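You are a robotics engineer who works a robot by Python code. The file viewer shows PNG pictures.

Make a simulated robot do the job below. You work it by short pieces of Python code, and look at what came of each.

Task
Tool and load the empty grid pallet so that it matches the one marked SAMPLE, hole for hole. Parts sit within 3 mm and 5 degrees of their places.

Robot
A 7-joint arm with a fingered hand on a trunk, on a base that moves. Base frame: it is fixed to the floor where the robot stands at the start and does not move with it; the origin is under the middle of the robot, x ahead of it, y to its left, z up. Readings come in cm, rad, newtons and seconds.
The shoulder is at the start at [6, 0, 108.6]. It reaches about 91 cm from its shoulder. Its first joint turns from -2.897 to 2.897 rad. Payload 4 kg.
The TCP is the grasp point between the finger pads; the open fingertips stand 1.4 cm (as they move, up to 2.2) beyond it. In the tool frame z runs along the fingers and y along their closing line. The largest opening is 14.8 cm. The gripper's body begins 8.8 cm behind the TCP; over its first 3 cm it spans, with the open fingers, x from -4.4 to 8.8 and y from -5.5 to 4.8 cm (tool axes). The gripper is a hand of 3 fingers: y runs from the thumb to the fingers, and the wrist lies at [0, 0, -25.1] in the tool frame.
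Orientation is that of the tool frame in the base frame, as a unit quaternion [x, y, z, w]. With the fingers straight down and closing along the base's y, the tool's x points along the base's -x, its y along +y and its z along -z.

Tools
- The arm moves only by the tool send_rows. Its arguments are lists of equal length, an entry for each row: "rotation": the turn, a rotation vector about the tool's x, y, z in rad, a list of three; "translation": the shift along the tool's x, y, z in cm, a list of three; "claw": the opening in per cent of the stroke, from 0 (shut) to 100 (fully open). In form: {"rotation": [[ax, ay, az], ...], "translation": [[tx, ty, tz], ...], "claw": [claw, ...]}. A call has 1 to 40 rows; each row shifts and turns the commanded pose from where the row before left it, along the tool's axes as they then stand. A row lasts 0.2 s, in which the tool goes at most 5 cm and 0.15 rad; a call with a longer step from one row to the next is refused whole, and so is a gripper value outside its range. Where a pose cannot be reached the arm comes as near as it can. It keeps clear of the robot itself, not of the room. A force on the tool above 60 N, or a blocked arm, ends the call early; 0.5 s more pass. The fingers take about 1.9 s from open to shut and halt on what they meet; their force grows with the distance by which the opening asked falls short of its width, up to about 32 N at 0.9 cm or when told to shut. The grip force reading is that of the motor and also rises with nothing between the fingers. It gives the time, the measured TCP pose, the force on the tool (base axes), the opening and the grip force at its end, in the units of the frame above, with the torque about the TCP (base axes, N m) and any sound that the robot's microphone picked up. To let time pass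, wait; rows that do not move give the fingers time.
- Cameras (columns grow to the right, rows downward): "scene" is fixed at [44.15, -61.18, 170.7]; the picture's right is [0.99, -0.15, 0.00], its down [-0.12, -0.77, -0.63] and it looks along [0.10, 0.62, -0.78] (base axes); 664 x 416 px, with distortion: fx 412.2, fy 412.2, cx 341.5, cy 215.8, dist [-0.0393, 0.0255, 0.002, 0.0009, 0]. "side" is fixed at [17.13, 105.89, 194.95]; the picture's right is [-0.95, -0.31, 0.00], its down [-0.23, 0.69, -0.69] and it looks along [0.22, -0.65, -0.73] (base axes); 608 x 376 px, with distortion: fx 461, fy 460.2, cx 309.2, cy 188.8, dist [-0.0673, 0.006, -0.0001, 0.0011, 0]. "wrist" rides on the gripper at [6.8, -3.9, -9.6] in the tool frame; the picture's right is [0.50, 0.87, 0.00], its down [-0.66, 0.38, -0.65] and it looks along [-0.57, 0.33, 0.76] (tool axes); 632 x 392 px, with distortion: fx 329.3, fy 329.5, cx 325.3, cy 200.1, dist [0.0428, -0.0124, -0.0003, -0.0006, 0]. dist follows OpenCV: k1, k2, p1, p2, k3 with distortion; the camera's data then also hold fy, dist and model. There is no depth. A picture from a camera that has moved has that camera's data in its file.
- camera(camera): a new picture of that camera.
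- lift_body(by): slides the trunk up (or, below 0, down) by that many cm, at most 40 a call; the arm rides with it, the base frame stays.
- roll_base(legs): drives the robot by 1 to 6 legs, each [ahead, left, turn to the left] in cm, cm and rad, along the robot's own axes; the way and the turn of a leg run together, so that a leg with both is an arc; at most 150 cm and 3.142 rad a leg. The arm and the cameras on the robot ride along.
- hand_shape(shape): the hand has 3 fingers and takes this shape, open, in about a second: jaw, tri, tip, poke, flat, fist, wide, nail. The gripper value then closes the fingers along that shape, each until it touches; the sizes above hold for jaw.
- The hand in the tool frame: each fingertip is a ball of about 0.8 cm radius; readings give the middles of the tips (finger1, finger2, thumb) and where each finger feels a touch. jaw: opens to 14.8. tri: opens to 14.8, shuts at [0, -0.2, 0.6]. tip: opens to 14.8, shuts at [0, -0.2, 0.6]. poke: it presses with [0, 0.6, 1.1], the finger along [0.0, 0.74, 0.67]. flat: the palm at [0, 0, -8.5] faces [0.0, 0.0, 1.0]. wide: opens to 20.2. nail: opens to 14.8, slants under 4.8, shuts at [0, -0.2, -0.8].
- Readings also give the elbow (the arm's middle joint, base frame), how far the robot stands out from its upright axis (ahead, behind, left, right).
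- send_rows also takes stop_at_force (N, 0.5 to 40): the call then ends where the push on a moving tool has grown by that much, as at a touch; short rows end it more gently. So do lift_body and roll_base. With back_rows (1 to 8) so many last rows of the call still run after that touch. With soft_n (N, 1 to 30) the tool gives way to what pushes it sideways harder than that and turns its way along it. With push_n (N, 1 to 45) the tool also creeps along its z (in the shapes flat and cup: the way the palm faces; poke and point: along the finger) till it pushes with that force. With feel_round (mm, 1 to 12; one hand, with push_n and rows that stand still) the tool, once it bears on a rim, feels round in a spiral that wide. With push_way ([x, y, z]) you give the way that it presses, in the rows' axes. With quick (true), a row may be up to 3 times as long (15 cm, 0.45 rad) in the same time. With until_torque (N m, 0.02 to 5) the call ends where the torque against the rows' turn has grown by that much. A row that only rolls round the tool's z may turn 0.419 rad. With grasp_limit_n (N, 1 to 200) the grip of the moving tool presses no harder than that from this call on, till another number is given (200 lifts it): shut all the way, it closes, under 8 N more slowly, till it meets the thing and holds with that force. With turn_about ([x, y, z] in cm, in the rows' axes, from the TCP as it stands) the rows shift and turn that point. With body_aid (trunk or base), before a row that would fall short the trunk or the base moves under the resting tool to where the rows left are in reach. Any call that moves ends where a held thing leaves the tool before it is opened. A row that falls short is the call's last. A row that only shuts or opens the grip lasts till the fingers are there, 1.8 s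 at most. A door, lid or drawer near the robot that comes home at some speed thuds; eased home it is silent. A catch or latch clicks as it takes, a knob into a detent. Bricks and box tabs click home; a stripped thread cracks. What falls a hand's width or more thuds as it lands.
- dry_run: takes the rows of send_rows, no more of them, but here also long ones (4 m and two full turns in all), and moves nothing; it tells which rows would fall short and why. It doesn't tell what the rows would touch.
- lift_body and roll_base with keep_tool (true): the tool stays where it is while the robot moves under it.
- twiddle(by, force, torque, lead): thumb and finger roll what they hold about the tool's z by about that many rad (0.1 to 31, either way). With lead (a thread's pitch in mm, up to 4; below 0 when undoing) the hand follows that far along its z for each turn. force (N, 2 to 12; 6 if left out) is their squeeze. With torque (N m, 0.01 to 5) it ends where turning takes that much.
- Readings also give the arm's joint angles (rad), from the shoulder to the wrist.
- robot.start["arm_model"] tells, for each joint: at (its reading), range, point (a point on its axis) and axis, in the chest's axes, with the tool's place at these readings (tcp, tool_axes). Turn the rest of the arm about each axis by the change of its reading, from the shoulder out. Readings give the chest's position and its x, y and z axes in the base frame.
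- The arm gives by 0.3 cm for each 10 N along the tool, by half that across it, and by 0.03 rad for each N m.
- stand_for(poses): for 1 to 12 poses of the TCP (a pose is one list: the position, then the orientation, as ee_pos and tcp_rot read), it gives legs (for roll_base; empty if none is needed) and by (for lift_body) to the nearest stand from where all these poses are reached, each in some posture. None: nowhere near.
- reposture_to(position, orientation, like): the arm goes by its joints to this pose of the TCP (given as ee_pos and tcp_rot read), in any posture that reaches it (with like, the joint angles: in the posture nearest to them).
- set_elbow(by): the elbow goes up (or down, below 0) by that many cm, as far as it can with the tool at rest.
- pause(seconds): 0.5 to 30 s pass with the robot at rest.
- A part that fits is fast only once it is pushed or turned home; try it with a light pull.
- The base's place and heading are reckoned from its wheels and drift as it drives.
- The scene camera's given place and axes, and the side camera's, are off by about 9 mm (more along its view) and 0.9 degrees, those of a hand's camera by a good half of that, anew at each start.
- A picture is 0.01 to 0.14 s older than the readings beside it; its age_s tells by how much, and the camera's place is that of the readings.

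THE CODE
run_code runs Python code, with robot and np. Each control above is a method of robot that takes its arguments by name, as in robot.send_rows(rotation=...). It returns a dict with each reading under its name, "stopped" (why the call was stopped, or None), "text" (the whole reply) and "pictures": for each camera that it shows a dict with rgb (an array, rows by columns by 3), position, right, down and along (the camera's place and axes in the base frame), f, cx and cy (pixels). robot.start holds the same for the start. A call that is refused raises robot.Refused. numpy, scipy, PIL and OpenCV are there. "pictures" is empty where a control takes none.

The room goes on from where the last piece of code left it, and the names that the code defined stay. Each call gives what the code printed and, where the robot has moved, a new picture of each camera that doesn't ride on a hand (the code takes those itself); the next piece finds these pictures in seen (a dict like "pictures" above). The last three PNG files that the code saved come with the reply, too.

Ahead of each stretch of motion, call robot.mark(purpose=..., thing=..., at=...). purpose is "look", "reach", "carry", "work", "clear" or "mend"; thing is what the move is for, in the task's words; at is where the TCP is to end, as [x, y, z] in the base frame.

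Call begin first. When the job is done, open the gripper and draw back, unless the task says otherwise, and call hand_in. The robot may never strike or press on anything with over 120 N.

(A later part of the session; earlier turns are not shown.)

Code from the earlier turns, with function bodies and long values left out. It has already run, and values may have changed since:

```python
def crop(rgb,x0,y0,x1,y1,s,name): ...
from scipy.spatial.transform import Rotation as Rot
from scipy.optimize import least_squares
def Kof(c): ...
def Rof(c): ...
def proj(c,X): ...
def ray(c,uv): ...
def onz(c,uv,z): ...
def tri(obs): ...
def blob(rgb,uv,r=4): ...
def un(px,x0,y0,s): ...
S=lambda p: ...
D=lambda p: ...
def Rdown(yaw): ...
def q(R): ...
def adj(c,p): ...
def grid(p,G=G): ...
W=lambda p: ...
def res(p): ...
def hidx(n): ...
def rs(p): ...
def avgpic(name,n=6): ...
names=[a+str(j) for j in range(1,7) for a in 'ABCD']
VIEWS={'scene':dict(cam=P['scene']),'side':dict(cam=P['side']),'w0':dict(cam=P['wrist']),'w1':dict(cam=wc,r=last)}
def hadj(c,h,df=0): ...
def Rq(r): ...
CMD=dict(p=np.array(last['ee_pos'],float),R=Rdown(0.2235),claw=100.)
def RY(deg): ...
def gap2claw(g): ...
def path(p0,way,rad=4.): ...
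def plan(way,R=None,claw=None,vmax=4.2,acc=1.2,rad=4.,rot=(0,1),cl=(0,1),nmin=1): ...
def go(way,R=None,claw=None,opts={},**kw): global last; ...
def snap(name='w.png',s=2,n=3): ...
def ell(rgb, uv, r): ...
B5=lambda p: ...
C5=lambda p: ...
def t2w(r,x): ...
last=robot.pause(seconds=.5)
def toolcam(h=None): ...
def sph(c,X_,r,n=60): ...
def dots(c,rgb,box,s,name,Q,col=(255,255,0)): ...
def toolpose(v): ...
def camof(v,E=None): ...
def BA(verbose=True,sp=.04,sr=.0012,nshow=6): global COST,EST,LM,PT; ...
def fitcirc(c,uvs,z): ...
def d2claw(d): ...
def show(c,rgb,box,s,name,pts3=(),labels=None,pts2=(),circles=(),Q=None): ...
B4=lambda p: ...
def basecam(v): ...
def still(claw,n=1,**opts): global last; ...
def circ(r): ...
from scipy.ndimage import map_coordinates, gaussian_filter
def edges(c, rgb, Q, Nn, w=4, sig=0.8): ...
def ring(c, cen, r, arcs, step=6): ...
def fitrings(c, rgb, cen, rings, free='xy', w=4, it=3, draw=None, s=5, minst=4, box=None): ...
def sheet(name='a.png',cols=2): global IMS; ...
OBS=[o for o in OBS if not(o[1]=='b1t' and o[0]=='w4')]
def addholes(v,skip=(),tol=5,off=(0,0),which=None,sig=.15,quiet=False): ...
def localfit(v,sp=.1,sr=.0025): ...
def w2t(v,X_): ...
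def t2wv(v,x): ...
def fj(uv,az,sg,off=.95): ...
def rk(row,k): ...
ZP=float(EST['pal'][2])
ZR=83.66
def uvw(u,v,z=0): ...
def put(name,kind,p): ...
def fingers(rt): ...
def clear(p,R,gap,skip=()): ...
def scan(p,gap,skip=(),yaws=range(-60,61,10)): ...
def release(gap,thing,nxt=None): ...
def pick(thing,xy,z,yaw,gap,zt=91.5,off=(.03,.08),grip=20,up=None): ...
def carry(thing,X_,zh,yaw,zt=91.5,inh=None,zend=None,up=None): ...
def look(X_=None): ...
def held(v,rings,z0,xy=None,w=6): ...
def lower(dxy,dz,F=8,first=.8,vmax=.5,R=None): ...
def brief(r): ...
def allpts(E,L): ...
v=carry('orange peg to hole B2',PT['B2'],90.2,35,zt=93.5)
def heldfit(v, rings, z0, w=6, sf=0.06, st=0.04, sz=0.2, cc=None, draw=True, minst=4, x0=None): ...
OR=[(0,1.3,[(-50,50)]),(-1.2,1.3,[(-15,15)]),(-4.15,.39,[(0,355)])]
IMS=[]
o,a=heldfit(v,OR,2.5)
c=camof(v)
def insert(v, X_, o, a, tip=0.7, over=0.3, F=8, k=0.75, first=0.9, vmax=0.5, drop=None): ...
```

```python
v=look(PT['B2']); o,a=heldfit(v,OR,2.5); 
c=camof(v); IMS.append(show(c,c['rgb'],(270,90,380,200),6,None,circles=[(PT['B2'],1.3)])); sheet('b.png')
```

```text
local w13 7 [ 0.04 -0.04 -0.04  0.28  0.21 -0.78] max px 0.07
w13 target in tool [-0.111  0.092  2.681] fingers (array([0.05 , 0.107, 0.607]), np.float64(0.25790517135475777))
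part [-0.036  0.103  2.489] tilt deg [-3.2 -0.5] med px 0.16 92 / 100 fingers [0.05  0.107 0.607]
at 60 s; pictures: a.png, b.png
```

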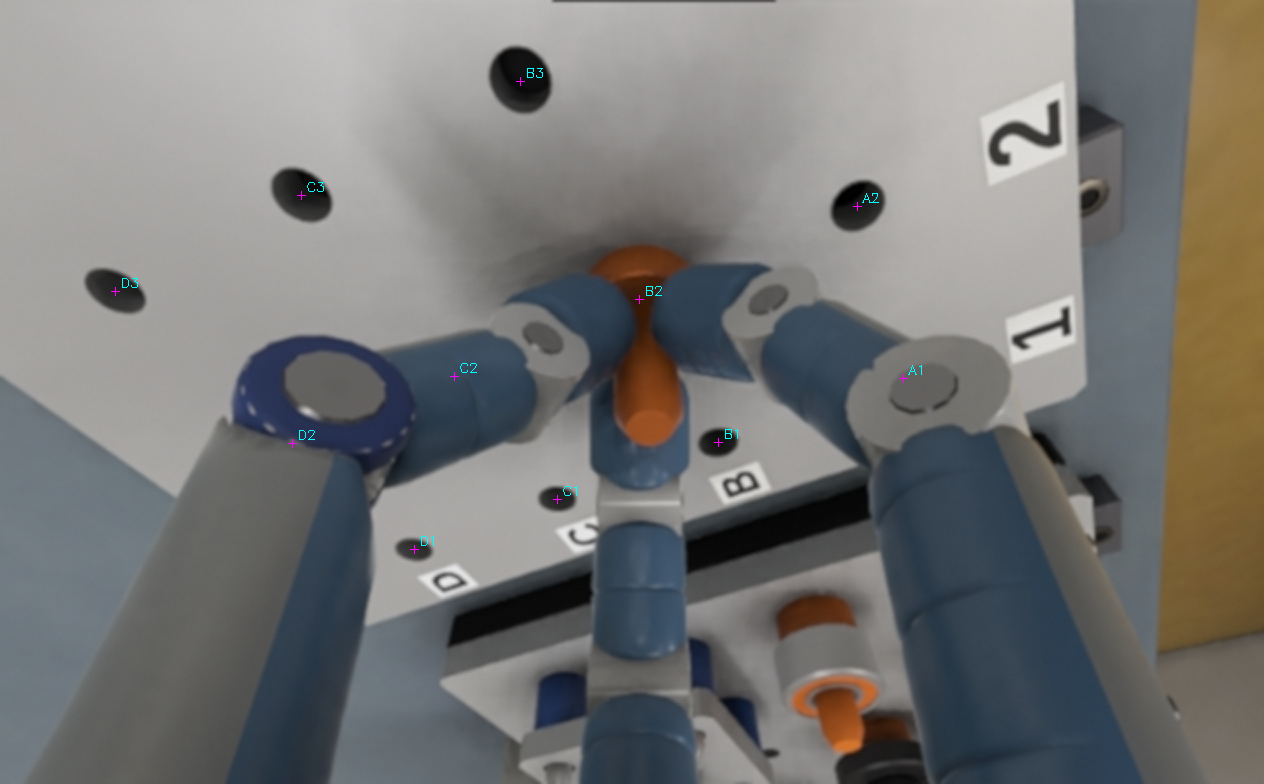

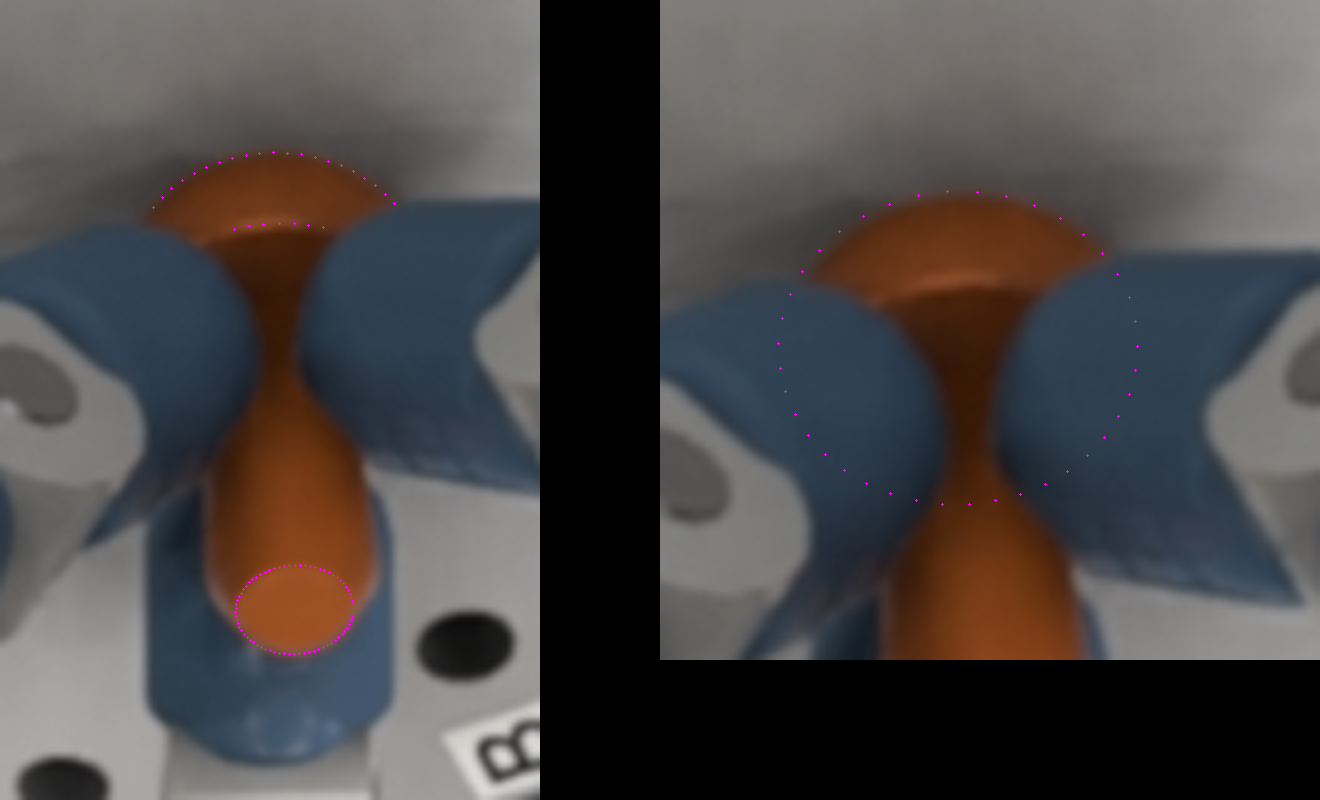

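```python
def pick(thing,xy,z,yaw,gap,zt=91.5,off=(.03,.08),grip=20,up=None):
    R=RY(yaw); p=np.r_[xy[0],xy[1],z]-R@np.r_[off,0]; p0=CMD['p']
    robot.mark(purpose='reach',thing=thing,at=p.tolist())
    go([[p0[0],p0[1],max(up or zt,p0[2])],[p[0],p[1],zt],p],R,gap2claw(gap),rad=2.5,acc=1.,rot=(.15,.8),cl=(.2,.6))
    if last['stopped'] or np.linalg.norm(last['ft_force'])>4: raise RuntimeError('contact')
    return shut(grip)
def shut(grip=20):
    still(0,grasp_limit_n=grip)
    if last['finger_force']<.8*grip: still(0,2)
    cc,rr=circ(last); print('in hand',cc,'r',round(rr,2)); return cc
def seated(X_,r,arcs=[(-45,45)]):
    v=look(); c=camof(v); f=fitrings(c,c['rgb'],X_,[(0,r,arcs)],'z',w=7); print('foot above its seat',round(f[0][2]-X_[2],2),f[3:])
    uv=proj(c,X_)[0]; IMS.append(show(c,c['rgb'],(uv[0]-60,uv[1]-60,uv[0]+60,uv[1]+90),5,None,circles=[(X_,r)])); return f[0][2]-X_[2]
put('or1','orange',PT['B2'])
print(clear(np.r_[rk(1,1)[:2],86.3],RY(35),2.8,['or2']),clear(PT['B4']+[0,0,2.6],RY(35),2.8))
release(2.8,'orange peg at B2')
pick('orange peg',rk(1,1),86.35,35,2.8,zt=91.8,up=92)
v=carry('orange peg to hole B4',PT['B4'],90.2,35,zt=93.5)
o,a=heldfit(v,OR,2.55); assert np.abs(a[:2]).max()<.08
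insert(v,PT['B4'],o,a)
seated(PT['B4'],1.3); sheet('b.png')
```

```text
(1.42, 'or3') (1.81, 'bl4')
t 61.6  ee [51.58 28.77 87.53] err [-0.03  0.12  0.  ] [2. 1. 2.] F [-0.2, 0.0, 0.4] gap 2.92 grip 0.0
t 64.9  ee [60.34 -5.45 86.14] err [ 0.15  0.19 -0.21] [ 3. -1.  2.] F [-0.2, -0.1, -0.1] gap 2.87 grip 0.0
t 66.4  ee [60.26 -5.62 86.23] err [ 0.07  0.02 -0.12] [ 3. -1.  2.] F [-0.8, 0.4, 1.6] gap 0.84 grip 20.3
in hand [0.184 0.402 0.673] r 0.58
t 69.4  ee [54.34 19.35 90.1 ] err [ 0.18  0.11 -0.1 ] [ 1. -2.  2.] F [-0.9, -0.3, 0.6] gap 0.91 grip 20.0
local w14 3 [-0.01 -0.03 -0.06 -0.3   0.3   1.7 ] max px 0.02
w14 target in tool [0.31  0.557 5.253] fingers (array([0.105, 0.294, 0.643]), np.float64(0.5205651558975688))
part [0.156 0.163 2.472] tilt deg [ 0.4 -3.4] med px 0.22 92 / 100 fingers [0.105 0.294 0.643]
side [ 0.16  0.29 -0.  ] turn deg [-2.6 -0.3  0. ] expect 2.79
t 71.7 STOP stopped in row 8: the force on the tool changed by as much as was aske ee [54.01 19.46 87.27] err [0.18 0.14 0.16] [ 1. -4.  2.] F [0.4, -0.5, 1.3] gap 0.91 grip 20.3
went 2.83 short by -0.04 torque [0.01, 0.02, 0.02]
local w15 5 [-0.09 -0.05  0.04  0.47 -0.84  1.39] max px 0.04
foot above its seat 0.17 (0.3, 16)
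at 72 s; pictures: scene, side, a.png, b.png
```

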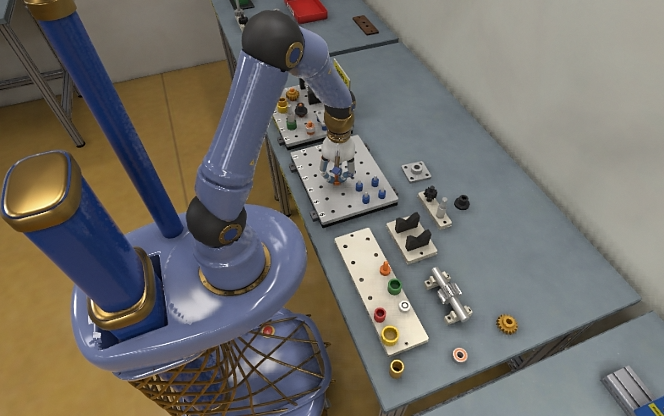

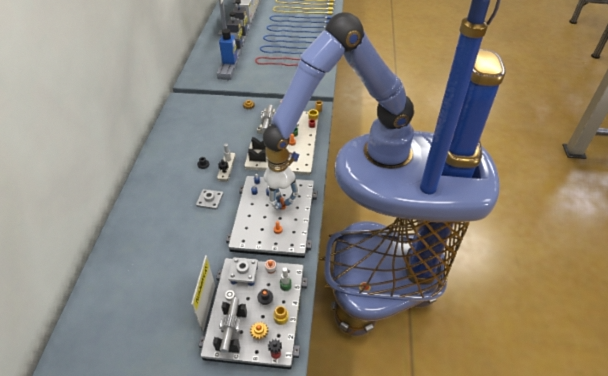

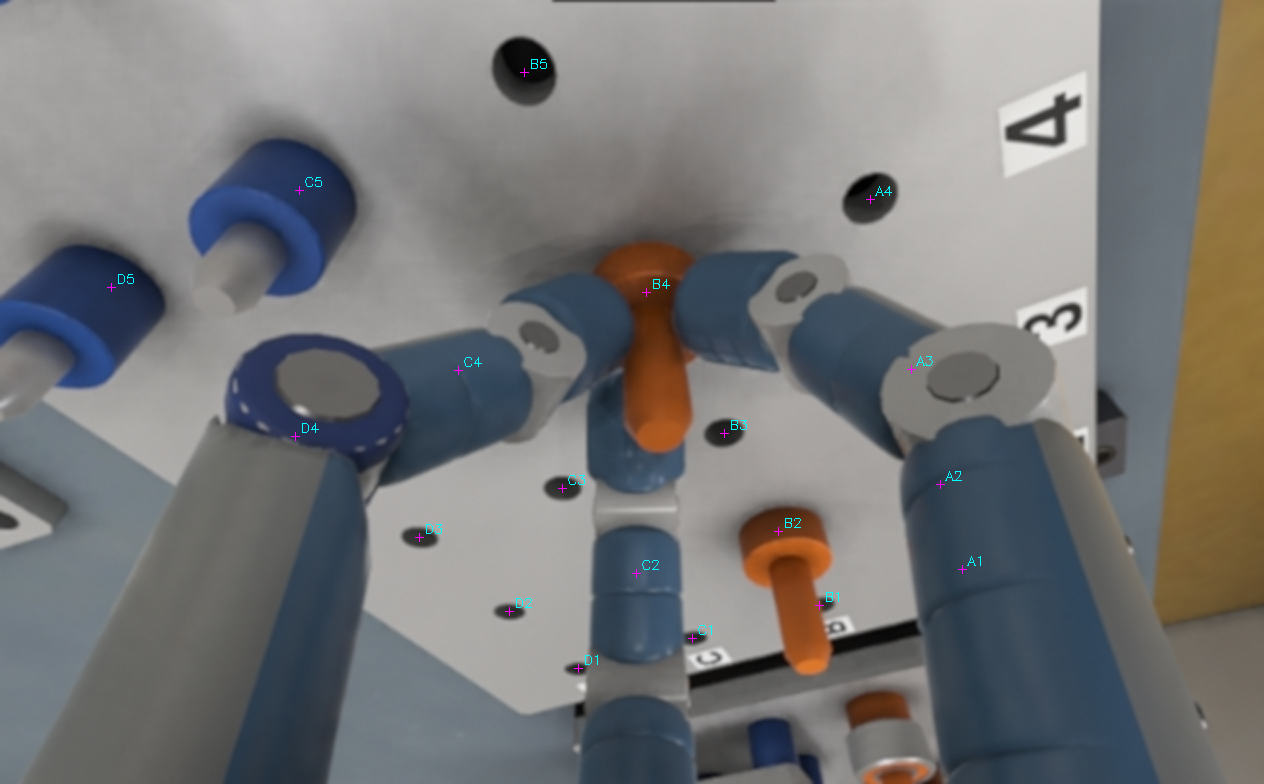

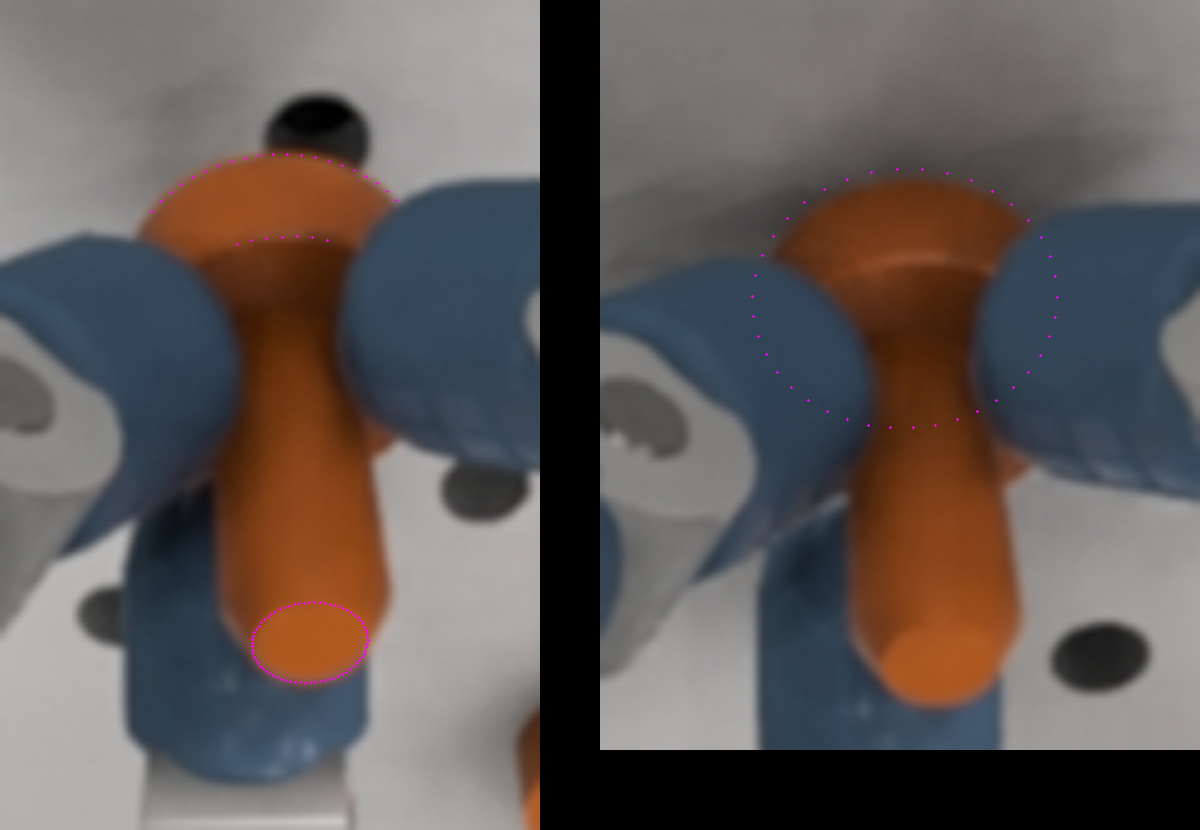

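```python
put('or2','orange',PT['B4'])
print(clear(np.r_[rk(1,2)[:2],86.5],RY(40),2.8,['or3']),clear(PT['B6']+[0,0,2.7],RY(40),2.8))
release(2.9,'orange peg at B4')
pick('orange peg',rk(1,2),86.55,40,2.9,zt=92,up=92.3)
vg=snap('c.png')
v=carry('orange peg to hole B6',PT['B6'],90.4,40,zt=93.)
o,a=heldfit(v,OR,2.75); assert np.abs(a[:2]).max()<.08
insert(v,PT['B6'],o,a)
seated(PT['B6'],1.3); sheet('b.png')
```

```text
(1.23, 'green') (1.95, 'bl3')
t 72.7  ee [54.   19.47 87.24] err [0.17 0.15 0.02] [ 1. -4.  2.] F [-0.3, -0.5, 0.2] gap 2.9 grip 0.1
t 76.0  ee [ 61.42 -10.62  86.72] err [0.07 0.09 0.17] [2. 1. 1.] F [1.0, -0.3, -0.1] gap 2.91 grip 0.0
t 77.3  ee [ 61.43 -10.63  86.69] err [0.08 0.08 0.14] [2. 1. 1.] F [0.2, -1.2, 0.3] gap 0.6 grip 14.3
t 77.8  ee [ 61.42 -10.63  86.69] err [0.07 0.08 0.14] [2. 1. 1.] F [-1.3, 0.2, -1.1] gap 0.63 grip 14.1
in hand [0.157 0.169 0.577] r 0.26
t 80.6  ee [56.15 10.15 90.52] err [0.04 0.11 0.12] [2. 1. 1.] F [-0.3, 0.4, -0.9] gap 0.62 grip 13.4
local w17 4 [-0.01 -0.06 -0.04  0.5  -0.02 -0.31] max px 0.08
w17 target in tool [0.248 0.278 5.69 ] fingers (array([0.116, 0.196, 0.5  ]), np.float64(0.2882794877717527))
part [0.073 0.174 2.689] tilt deg [-1.6 -0.4] med px 0.17 94 / 100 fingers [0.116 0.196 0.5  ]
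side [0.12 0.1  0.  ] turn deg [-0.2  1.2  0. ] expect 3.0
t 82.9 STOP stopped in row 8: the force on the tool changed by as much as was aske ee [56.21  9.97 87.61] err [ 0.24 -0.03  0.51] [ 4. -4.  3.] F [1.5, 0.0, 1.9] gap 0.66 grip 18.6
went 2.91 short by 0.09 torque [0.01, 0.02, 0.01]
local w18 4 [-0.09  0.   -0.06 -0.91  0.19 -0.2 ] max px 0.04
foot above its seat 0.18 (0.12, 16)
at 83 s; pictures: scene, side, c.png, a.png, b.png
```

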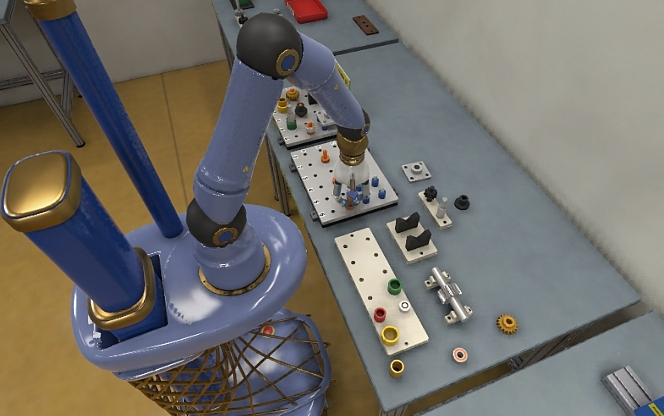

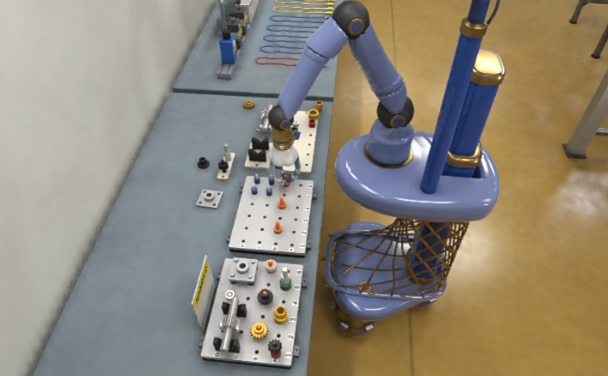

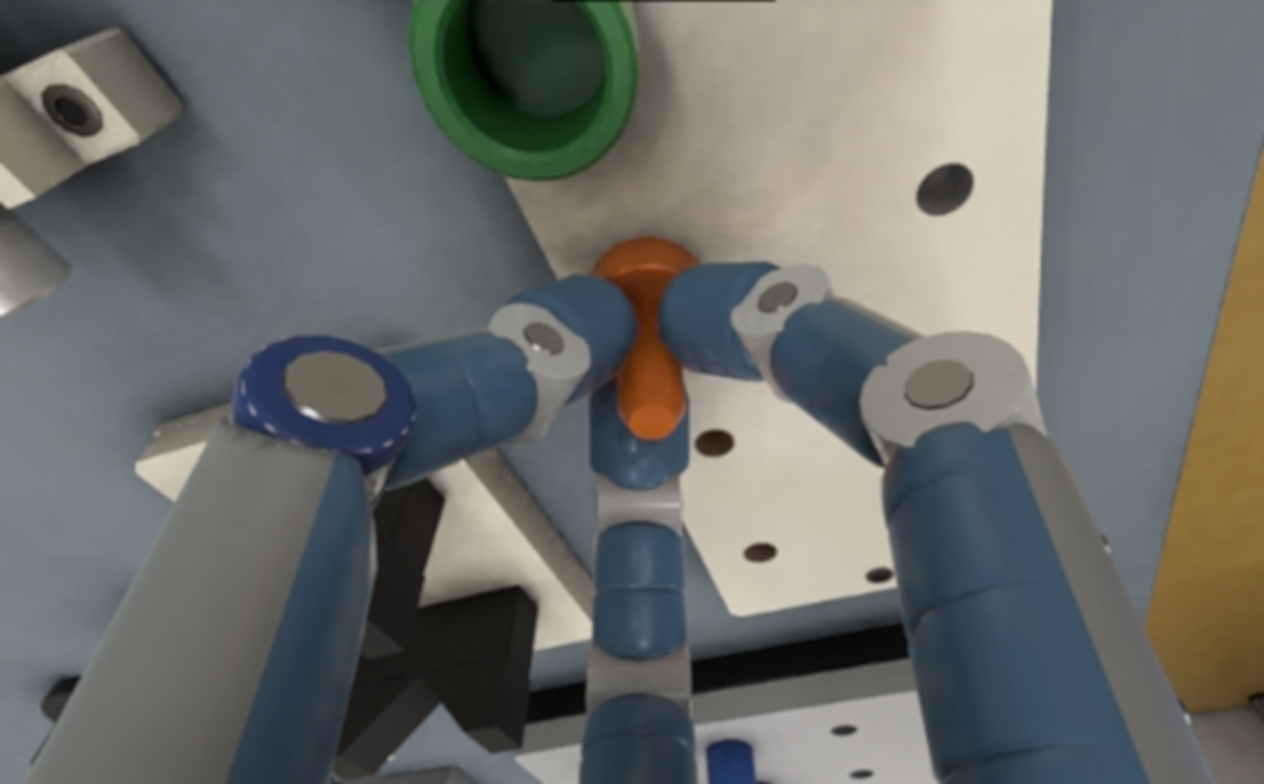

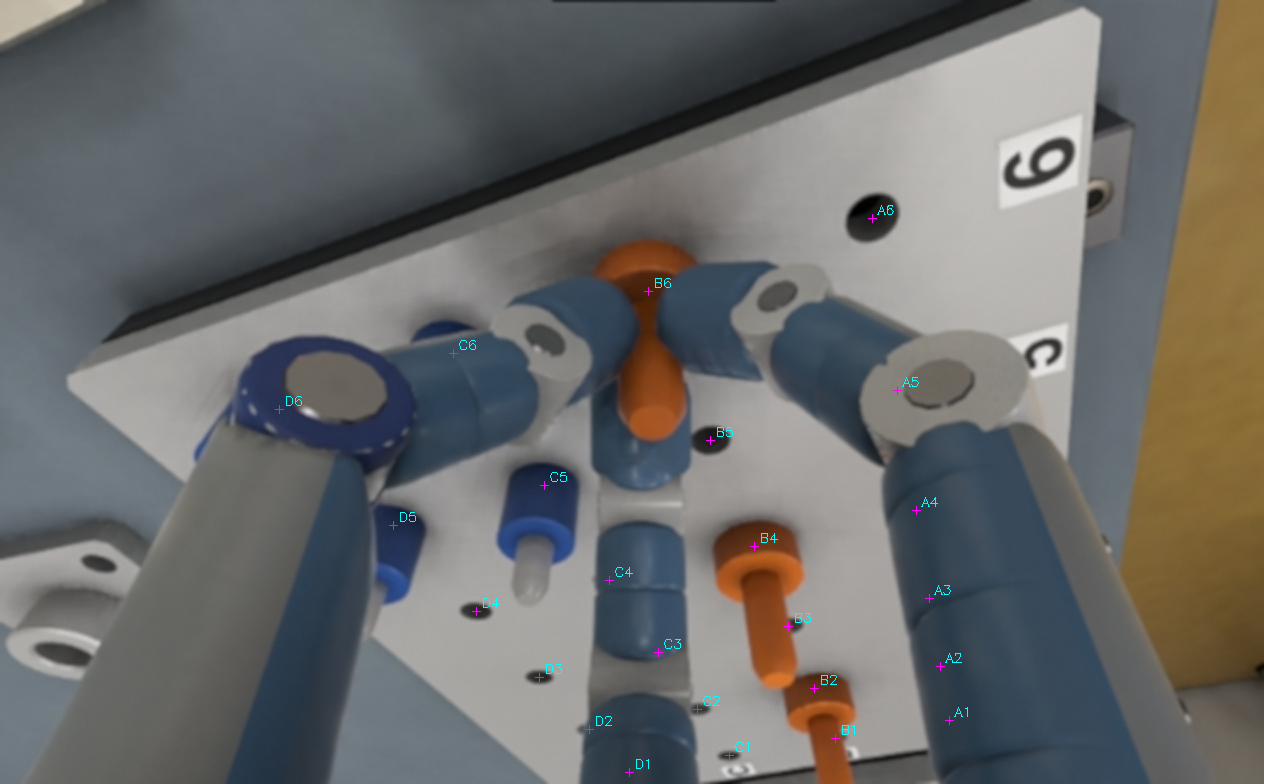

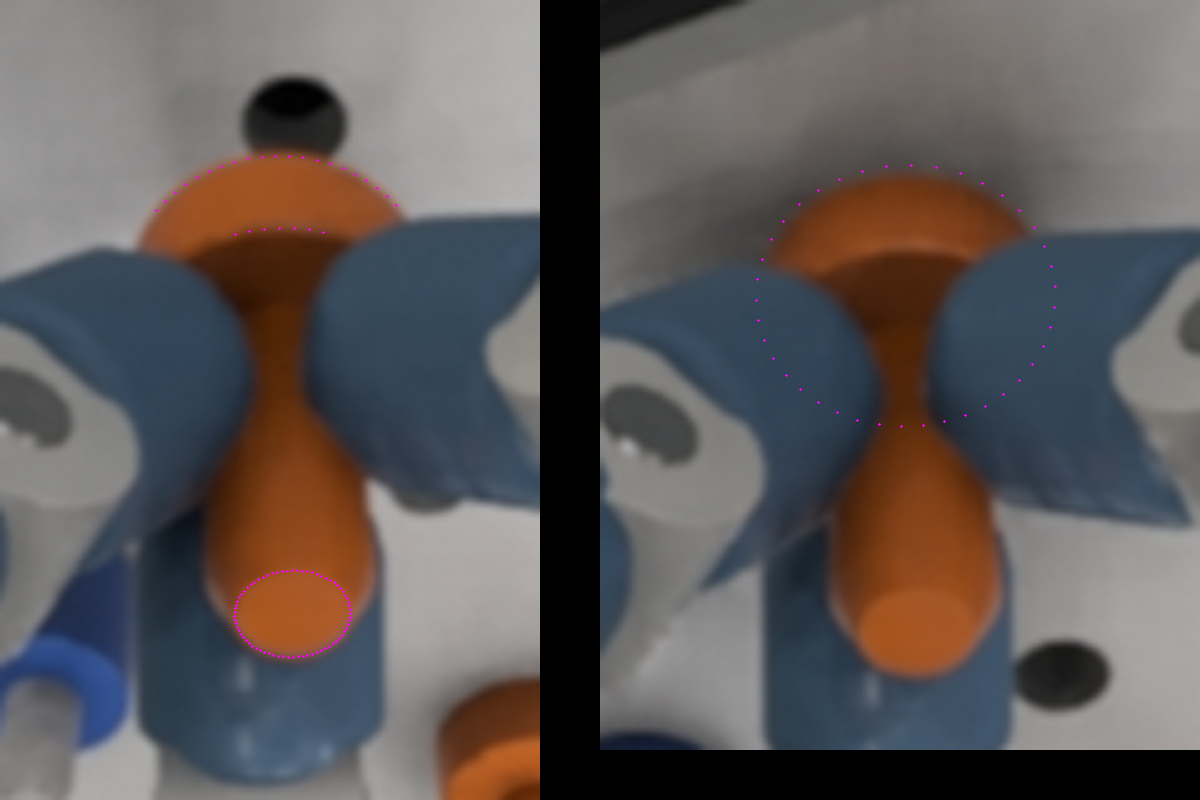

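```python
put('or3','orange',PT['B6'])
c=camof('w18')
for n,r_ in (('B4',1.3),('B2',1.3),('C5',1.)):
    f=fitrings(c,c['rgb'],PT[n],[(0,r_,[(-60,60)])],'z',w=4); print(n,round(f[0][2]-ZP,2),f[3:])
addholes(vg,which=['r02','r10','r11']+names); localfit(vg); c=camof(vg)
f=fitrings(c,c['rgb'],rk(1,3)+[0,0,2.25],[(0,1.6,[(90,280)])],'zr',w=8,draw='',s=4); print('green h',f[0][2]-ZR,'r',1.6+f[1],f[3:])
f=fitrings(c,c['rgb'],rk(1,3)+[0,0,2.2],[(0,1.17,[(90,280)])],'zr',w=5,draw='',s=4); print('green bore',f[0][2]-ZR,'r',1.17+f[1],f[3:])
sheet('b.png')
Y=range(0,71,10)
scan(rk(1,3)+[0,0,2.],4.6,['green'],Y); scan(PT['A5']+[0,0,1.7],4.4,['green'],Y)
```

```text
B4 0.05 (0.17, 21)
B2 0.04 (0.15, 18)
C5 0.09 (0.08, 21)
w16 r02(-0.6,0.1) r10(-0.1,-0.3) r11(-0.2,-0.1) B6(-0.5,0.9)
local w16 4 [-0.    0.03  0.1  -4.71 -1.36  1.77] max px 0.36
green h 2.4178905946331355 r 1.5834913949722673 (0.36, 32)
green bore 2.4054964057656747 r 1.129725641372441 (0.26, 32)
0:-0.1white  10:-0.0white  20:0.3white  30:0.8white  40:1.3  50:1.8  60:1.4  70:1.3
0:0.6or2  10:0.1or2  20:0.1or2  30:0.6or2  40:0.3or3  50:0.3or3  60:0.8or3  70:1.5
at 83 s; pictures: b.png
```

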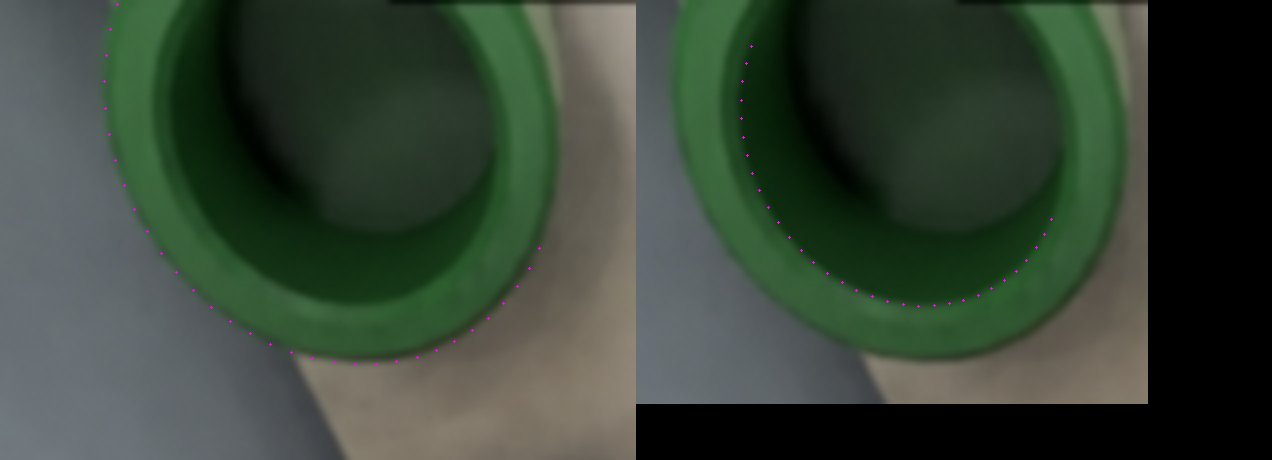

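```python
OCC={'D6','D5','C6','C5','B2','B4','B6'}
OBS=[o for o in OBS if not(o[0]==vg and o[1]=='B6')]; localfit(vg)
def look(X_=None,img='a.png'):
    v=snap(None); addholes(v,skip=OCC,quiet=True); localfit(v); c=camof(v); show(c,c['rgb'],(0,0,632,392),2,img,[PT[k] for k in names],names)
    if X_ is not None: print(v,'target in tool',w2t(v,X_))
    return v
def CUP(r,h,rb): return [(0,r,[(-30,30)]),(-h+.05,r,[(-20,20),(90,150),(210,270)]),(-h+.1,rb,[(120,240)])]
release(3.2,'orange peg at B6')
pick('green cup',rk(1,3),85.65,68,4.6,zt=92,up=92.3)
vg=snap('c.png')
v=carry('green cup to hole A5',PT['A5'],89.6,68,zt=93)
o,a=heldfit(v,CUP(1.6,2.35,1.15),1.75); sheet('b.png')
```

```text
local w16 3 [-0.01 -0.03  0.03  0.41  0.2  -0.68] max px 0.03
t 84.2  ee [56.2   9.97 87.56] err [ 0.23 -0.03  0.  ] [ 4. -4.  3.] F [0.3, 0.1, -0.1] gap 3.14 grip 0.1
t 87.3  ee [ 62.53 -15.7   85.64] err [ 0.02  0.03 -0.01] [-1.  2. -3.] F [0.1, -0.5, -0.1] gap 4.62 grip 0.0
t 88.6  ee [ 62.52 -15.71  85.64] err [ 0.01  0.02 -0.01] [-1.  2. -3.] F [0.6, -0.2, 0.4] gap 2.81 grip 13.7
t 89.1  ee [ 62.52 -15.71  85.64] err [ 0.01  0.02 -0.01] [-1.  2. -3.] F [-0.8, -0.5, -0.1] gap 2.78 grip 13.7
in hand [0.099 0.067 0.483] r 1.34
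t 92.4  ee [50.32 13.89 89.67] err [0.11 0.18 0.07] [-1.  2. -3.] F [-0.2, -0.3, -0.2] gap 2.84 grip 13.6
local w20 3 [-0.01 -0.09 -0.02  1.    0.29  0.39] max px 0.03
w20 target in tool [0.125 0.167 4.792]
part [0.025 0.201 1.926] tilt deg [-0.2  0.6] med px 0.31 63 / 73 fingers [0.1   0.188 0.487]
at 92 s; pictures: scene, side, c.png, a.png, b.png
```

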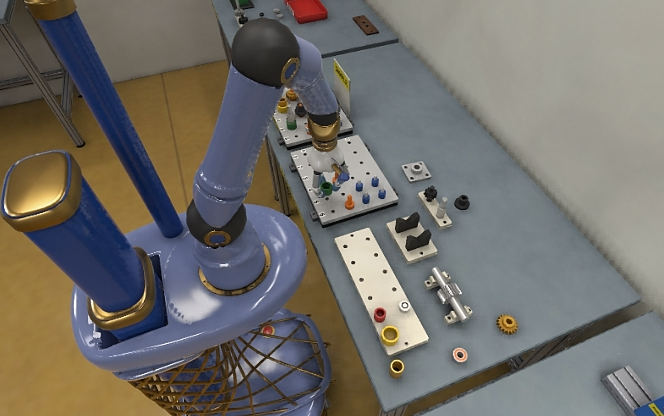

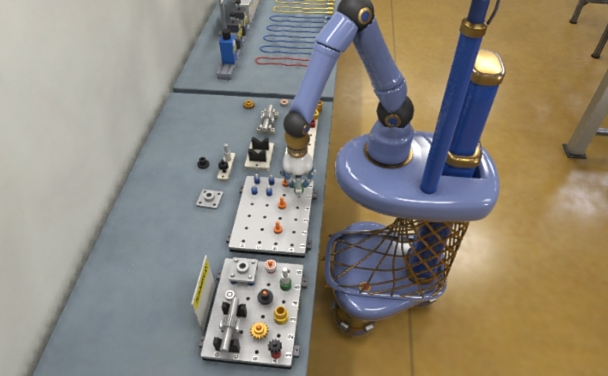

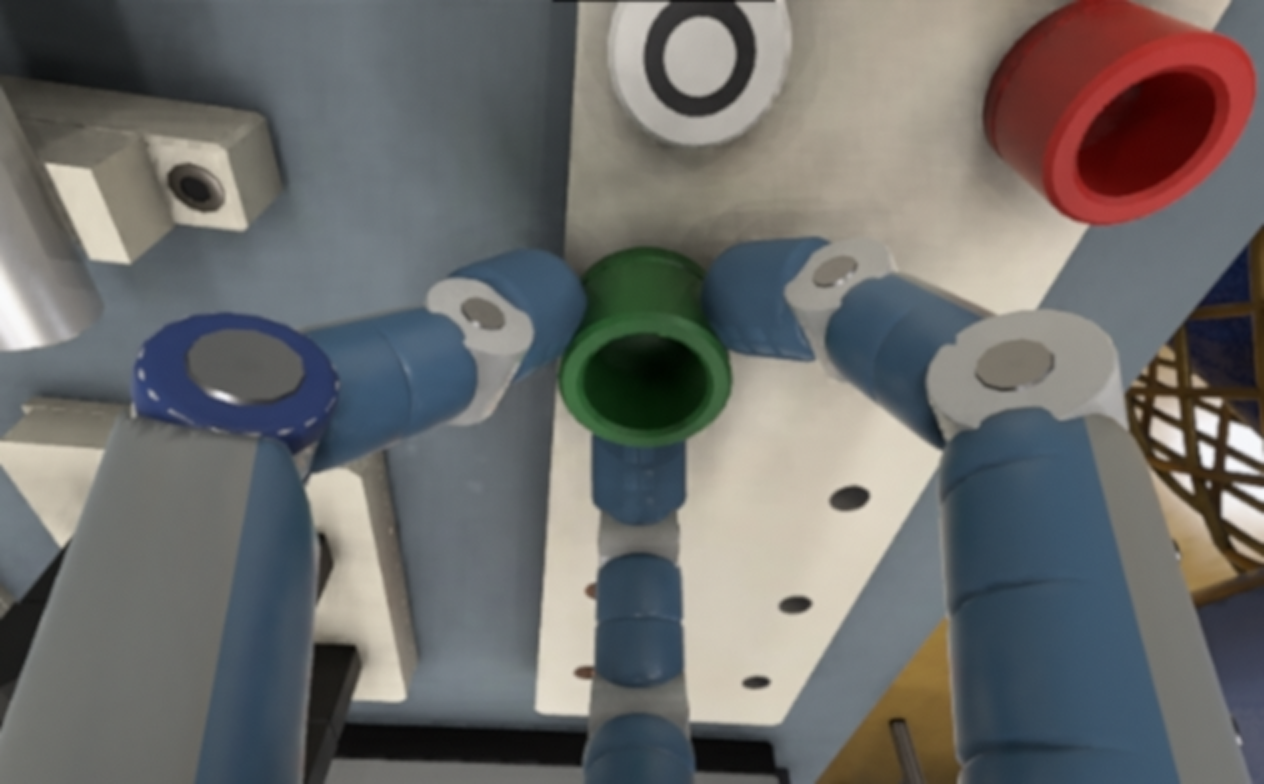

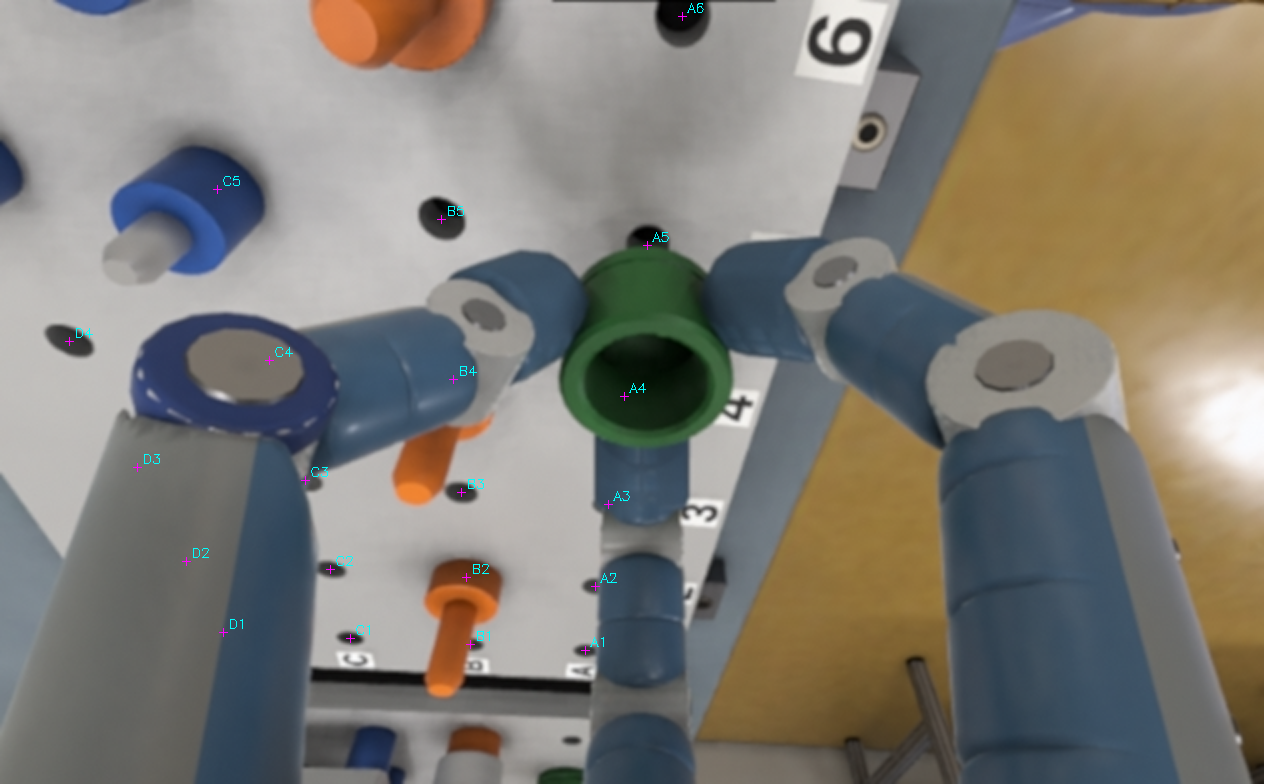

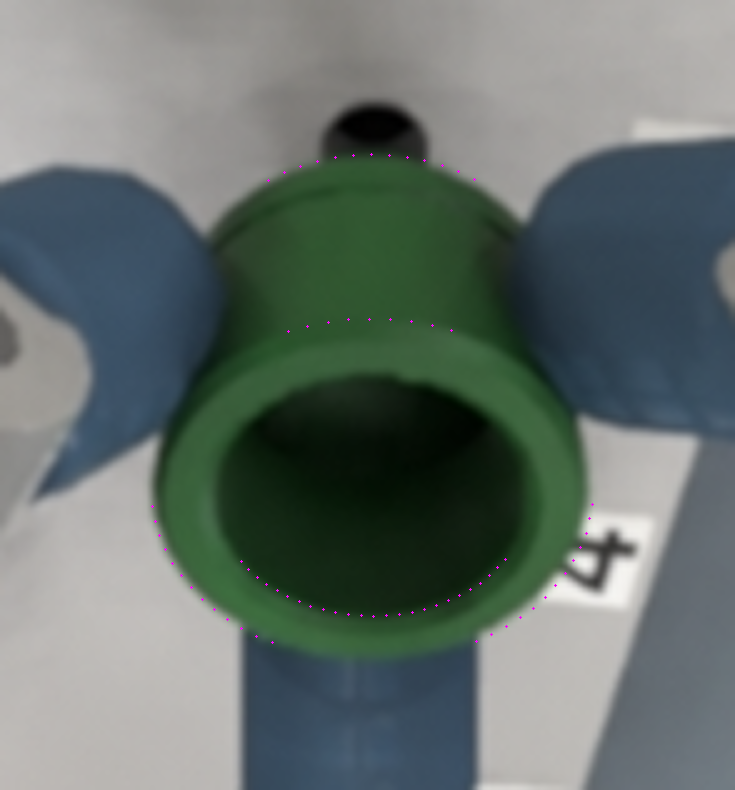

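```python
def shut(grip=20):
    still(0,grasp_limit_n=grip); cc,rr=circ(last); print('in hand',cc,'r',round(rr,2)); return cc
o,a=heldfit(v,CUP(1.56,2.3,1.15),1.85)
insert(v,PT['A5'],o,np.array([0,0,1.]))
OCC.add('A5'); seated(PT['A5'],1.56,[(-30,30)]); sheet('b.png')
put('green','green',PT['A5'])
Y=range(20,91,10)
scan(rk(0,4)+[0,0,2.],4.,['red'],Y); scan(PT['A1']+[0,0,1.8],3.8,['red'],Y)
scan(rk(0,5)+[0,0,2.],5.2,['yellow','red'],Y); scan(PT['A3']+[0,0,1.8],5.,['yellow'],Y)
```

```text
part [0.112 0.108 1.819] tilt deg [ 2.4 -1.9] med px 0.16 70 / 73 fingers [0.1   0.188 0.487]
side [0.02 0.06 0.  ] turn deg [ 0. -0.  0.] expect 2.97
t 94.7 STOP stopped in row 8: the force on the tool changed by as much as was aske ee [50.15 13.78 86.69] err [-0.01  0.07  0.36] [-1.  2. -3.] F [0.4, -0.7, 2.4] gap 2.88 grip 19.6
went 2.98 short by -0.01 torque [-0.01, 0.05, 0.02]
local w21 1 [-0.   -0.08 -0.01 -0.53  0.    0.08] max px 0.0
foot above its seat 0.04 (0.03, 11)
20:-0.5yellow  30:0.0yellow  40:0.6yellow  50:1.1  60:1.7  70:1.1  80:0.5yellow  90:-0.2yellow
20:1.6  30:0.9or1  40:0.6or1  50:0.6or1  60:0.9or1  70:1.6  80:2.3  90:3.0
20:1.8  30:2.2  40:2.8  50:3.3  60:2.5  70:1.8  80:1.1  90:0.6bush
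20:-0.0or1  30:0.5or1  40:0.3or2  50:0.3or2  60:0.7or2  70:1.4  80:2.2  90:2.8
at 95 s; pictures: scene, side, a.png, b.png
```

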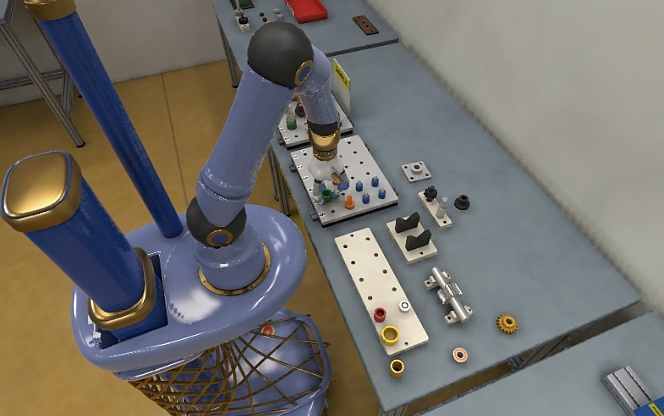

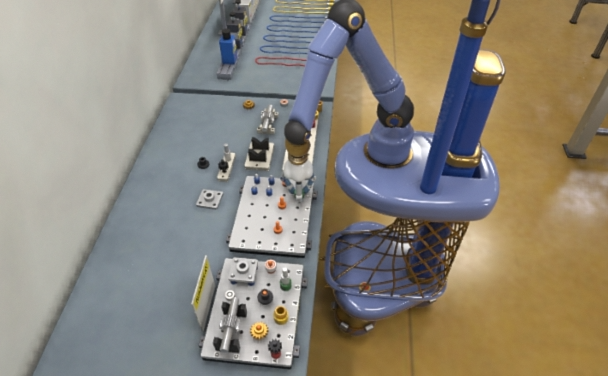

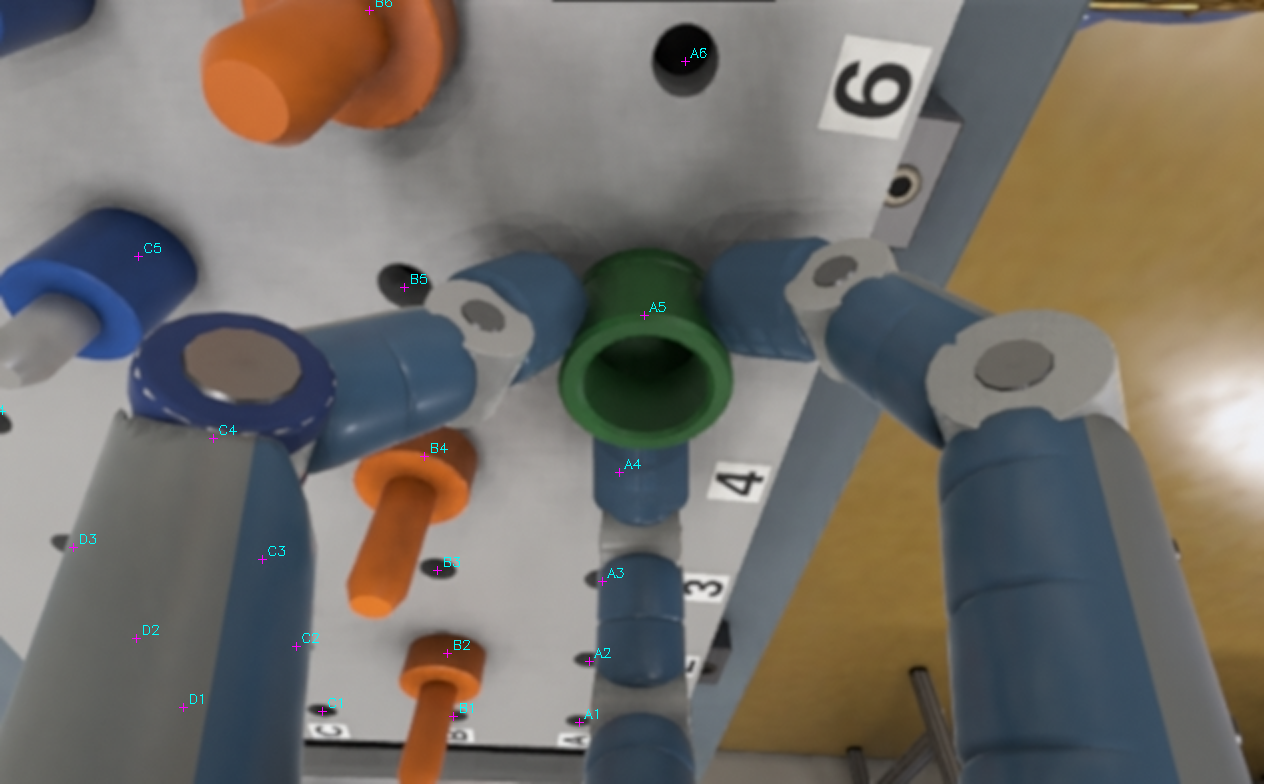

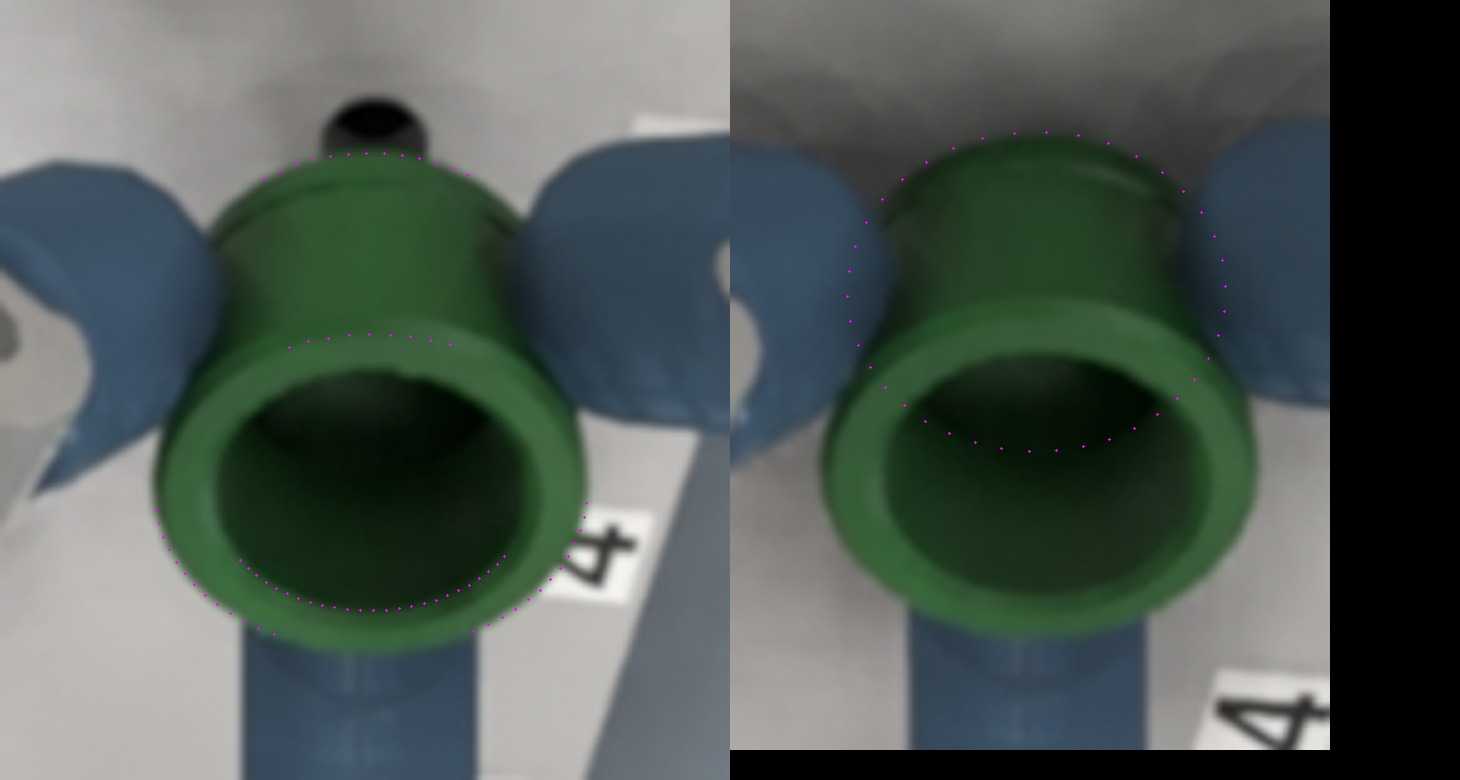

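```python
def holering(c,rgb,X_,r=.51):
    # partly hidden holes: keep only rim points that are bright outside and dark inside
    g=gaussian_filter(rgb.astype(float).mean(2),.7); t=np.linspace(0,2*np.pi,48,endpoint=False); e=np.c_[np.cos(t),np.sin(t),0*t]; p=proj(c,X_)[0]
    Q=proj(c,X_+r*e); T=proj(c,X_+r*e@Rot.from_euler('z',.01).as_matrix().T)-Q; n=np.c_[T[:,1],-T[:,0]]; n/=np.linalg.norm(n,axis=1)[:,None]; n*=np.sign(((Q-p)*n).sum(1))[:,None]
    if np.linalg.norm(Q-p,axis=1).min()<3.5: return None
    s=np.arange(-4,4.01,.25); E_=[];N_=[];Q_=[]
    for a,b in zip(Q,n):
        xy=a+np.outer(s,b)
        if xy.min()<2 or xy[:,0].max()>629 or xy[:,1].max()>389: continue
        val=map_coordinates(g,[xy[:,1],xy[:,0]],order=1); col=rgb[int(round(xy[-1,1])),int(round(xy[-1,0]))].astype(float)
        if val[-1]<105 or val[0]>val[-1]-45 or col.max()-col.min()>35: continue
        m=(val[0]+val[-1])/2; i=np.nonzero(val>m)[0][0]
        if i==0: continue
        E_.append(s[i-1]+.25*(m-val[i-1])/(val[i]-val[i-1])); N_.append(b)
    if len(E_)<18: return None
    E_=np.array(E_);N_=np.array(N_); so=least_squares(lambda d:N_@d-E_,[0,0],loss='cauchy',f_scale=.3)
    if np.median(np.abs(so.fun))>.3 or np.linalg.eigvalsh(N_.T@N_)[0]<4: return None
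    return p+so.x
def morehole(v,which):
    c=camof(v)
    for n in which:
        if any(o[0]==v and o[1]==n for o in OBS): continue
        Y=(PT[n]-c['position'])@Rof(c).T
        if Y[2]<3 or np.hypot(Y[0],Y[1])/Y[2]>1.15: continue
        uv=holering(c,c['rgb'],PT[n])
        if uv is not None and np.linalg.norm(uv-proj(c,PT[n])[0])<2.5: OBS.append((v,n,uv,.25))
def look(X_=None,img='a.png'):
    v=snap(None); addholes(v,skip=OCC,quiet=True); localfit(v); morehole(v,[n for n in names if n not in OCC]); localfit(v)
    c=camof(v); show(c,c['rgb'],(0,0,632,392),2,img,[PT[k] for k in names],names)
    if X_ is not None: print(v,'target in tool',w2t(v,X_))
    return v
release(4.3,'green cup at A5')
pick('red cup',rk(0,4),85.65,66,4.0,zt=92,up=92)
vg=snap('c.png')
v=carry('red cup to hole A1',PT['A1'],89.6,68,zt=93)
o,a=heldfit(v,CUP(1.3,2.35,.87),1.85,st=.01); sheet('b.png')
```

```text
t 95.9  ee [50.26 13.76 86.64] err [0.1  0.05 0.  ] [-1.  2. -3.] F [-0.4, 0.1, -0.8] gap 4.49 grip 0.1
t 99.5  ee [ 57.71 -22.08  85.66] err [0.09 0.11 0.01] [-0. -3. -1.] F [0.0, 0.0, 0.2] gap 3.96 grip 0.0
t 101.2  ee [ 57.67 -22.08  85.65] err [0.05 0.11 0.  ] [-0. -3. -1.] F [-0.7, 0.3, 0.3] gap 2.0 grip 16.3
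in hand [0.163 0.271 0.577] r 0.96
t 105.6  ee [46.16 32.61 89.64] err [0.03 0.16 0.04] [-2.  6. -3.] F [-0.8, 0.7, -0.6] gap 1.97 grip 20.1
local w23 2 [-0.06 -0.11 -0.03 -1.08  0.65 -0.36] max px 0.02
local w23 4 [-0.05 -0.12 -0.01 -1.04  1.39  0.08] max px 0.1
w23 target in tool [0.195 0.381 4.766]
part [0.136 0.363 1.985] tilt deg [-0.  -0.1] med px 0.19 66 / 73 fingers [0.136 0.331 0.597]
at 106 s; pictures: scene, side, c.png, a.png, b.png
```

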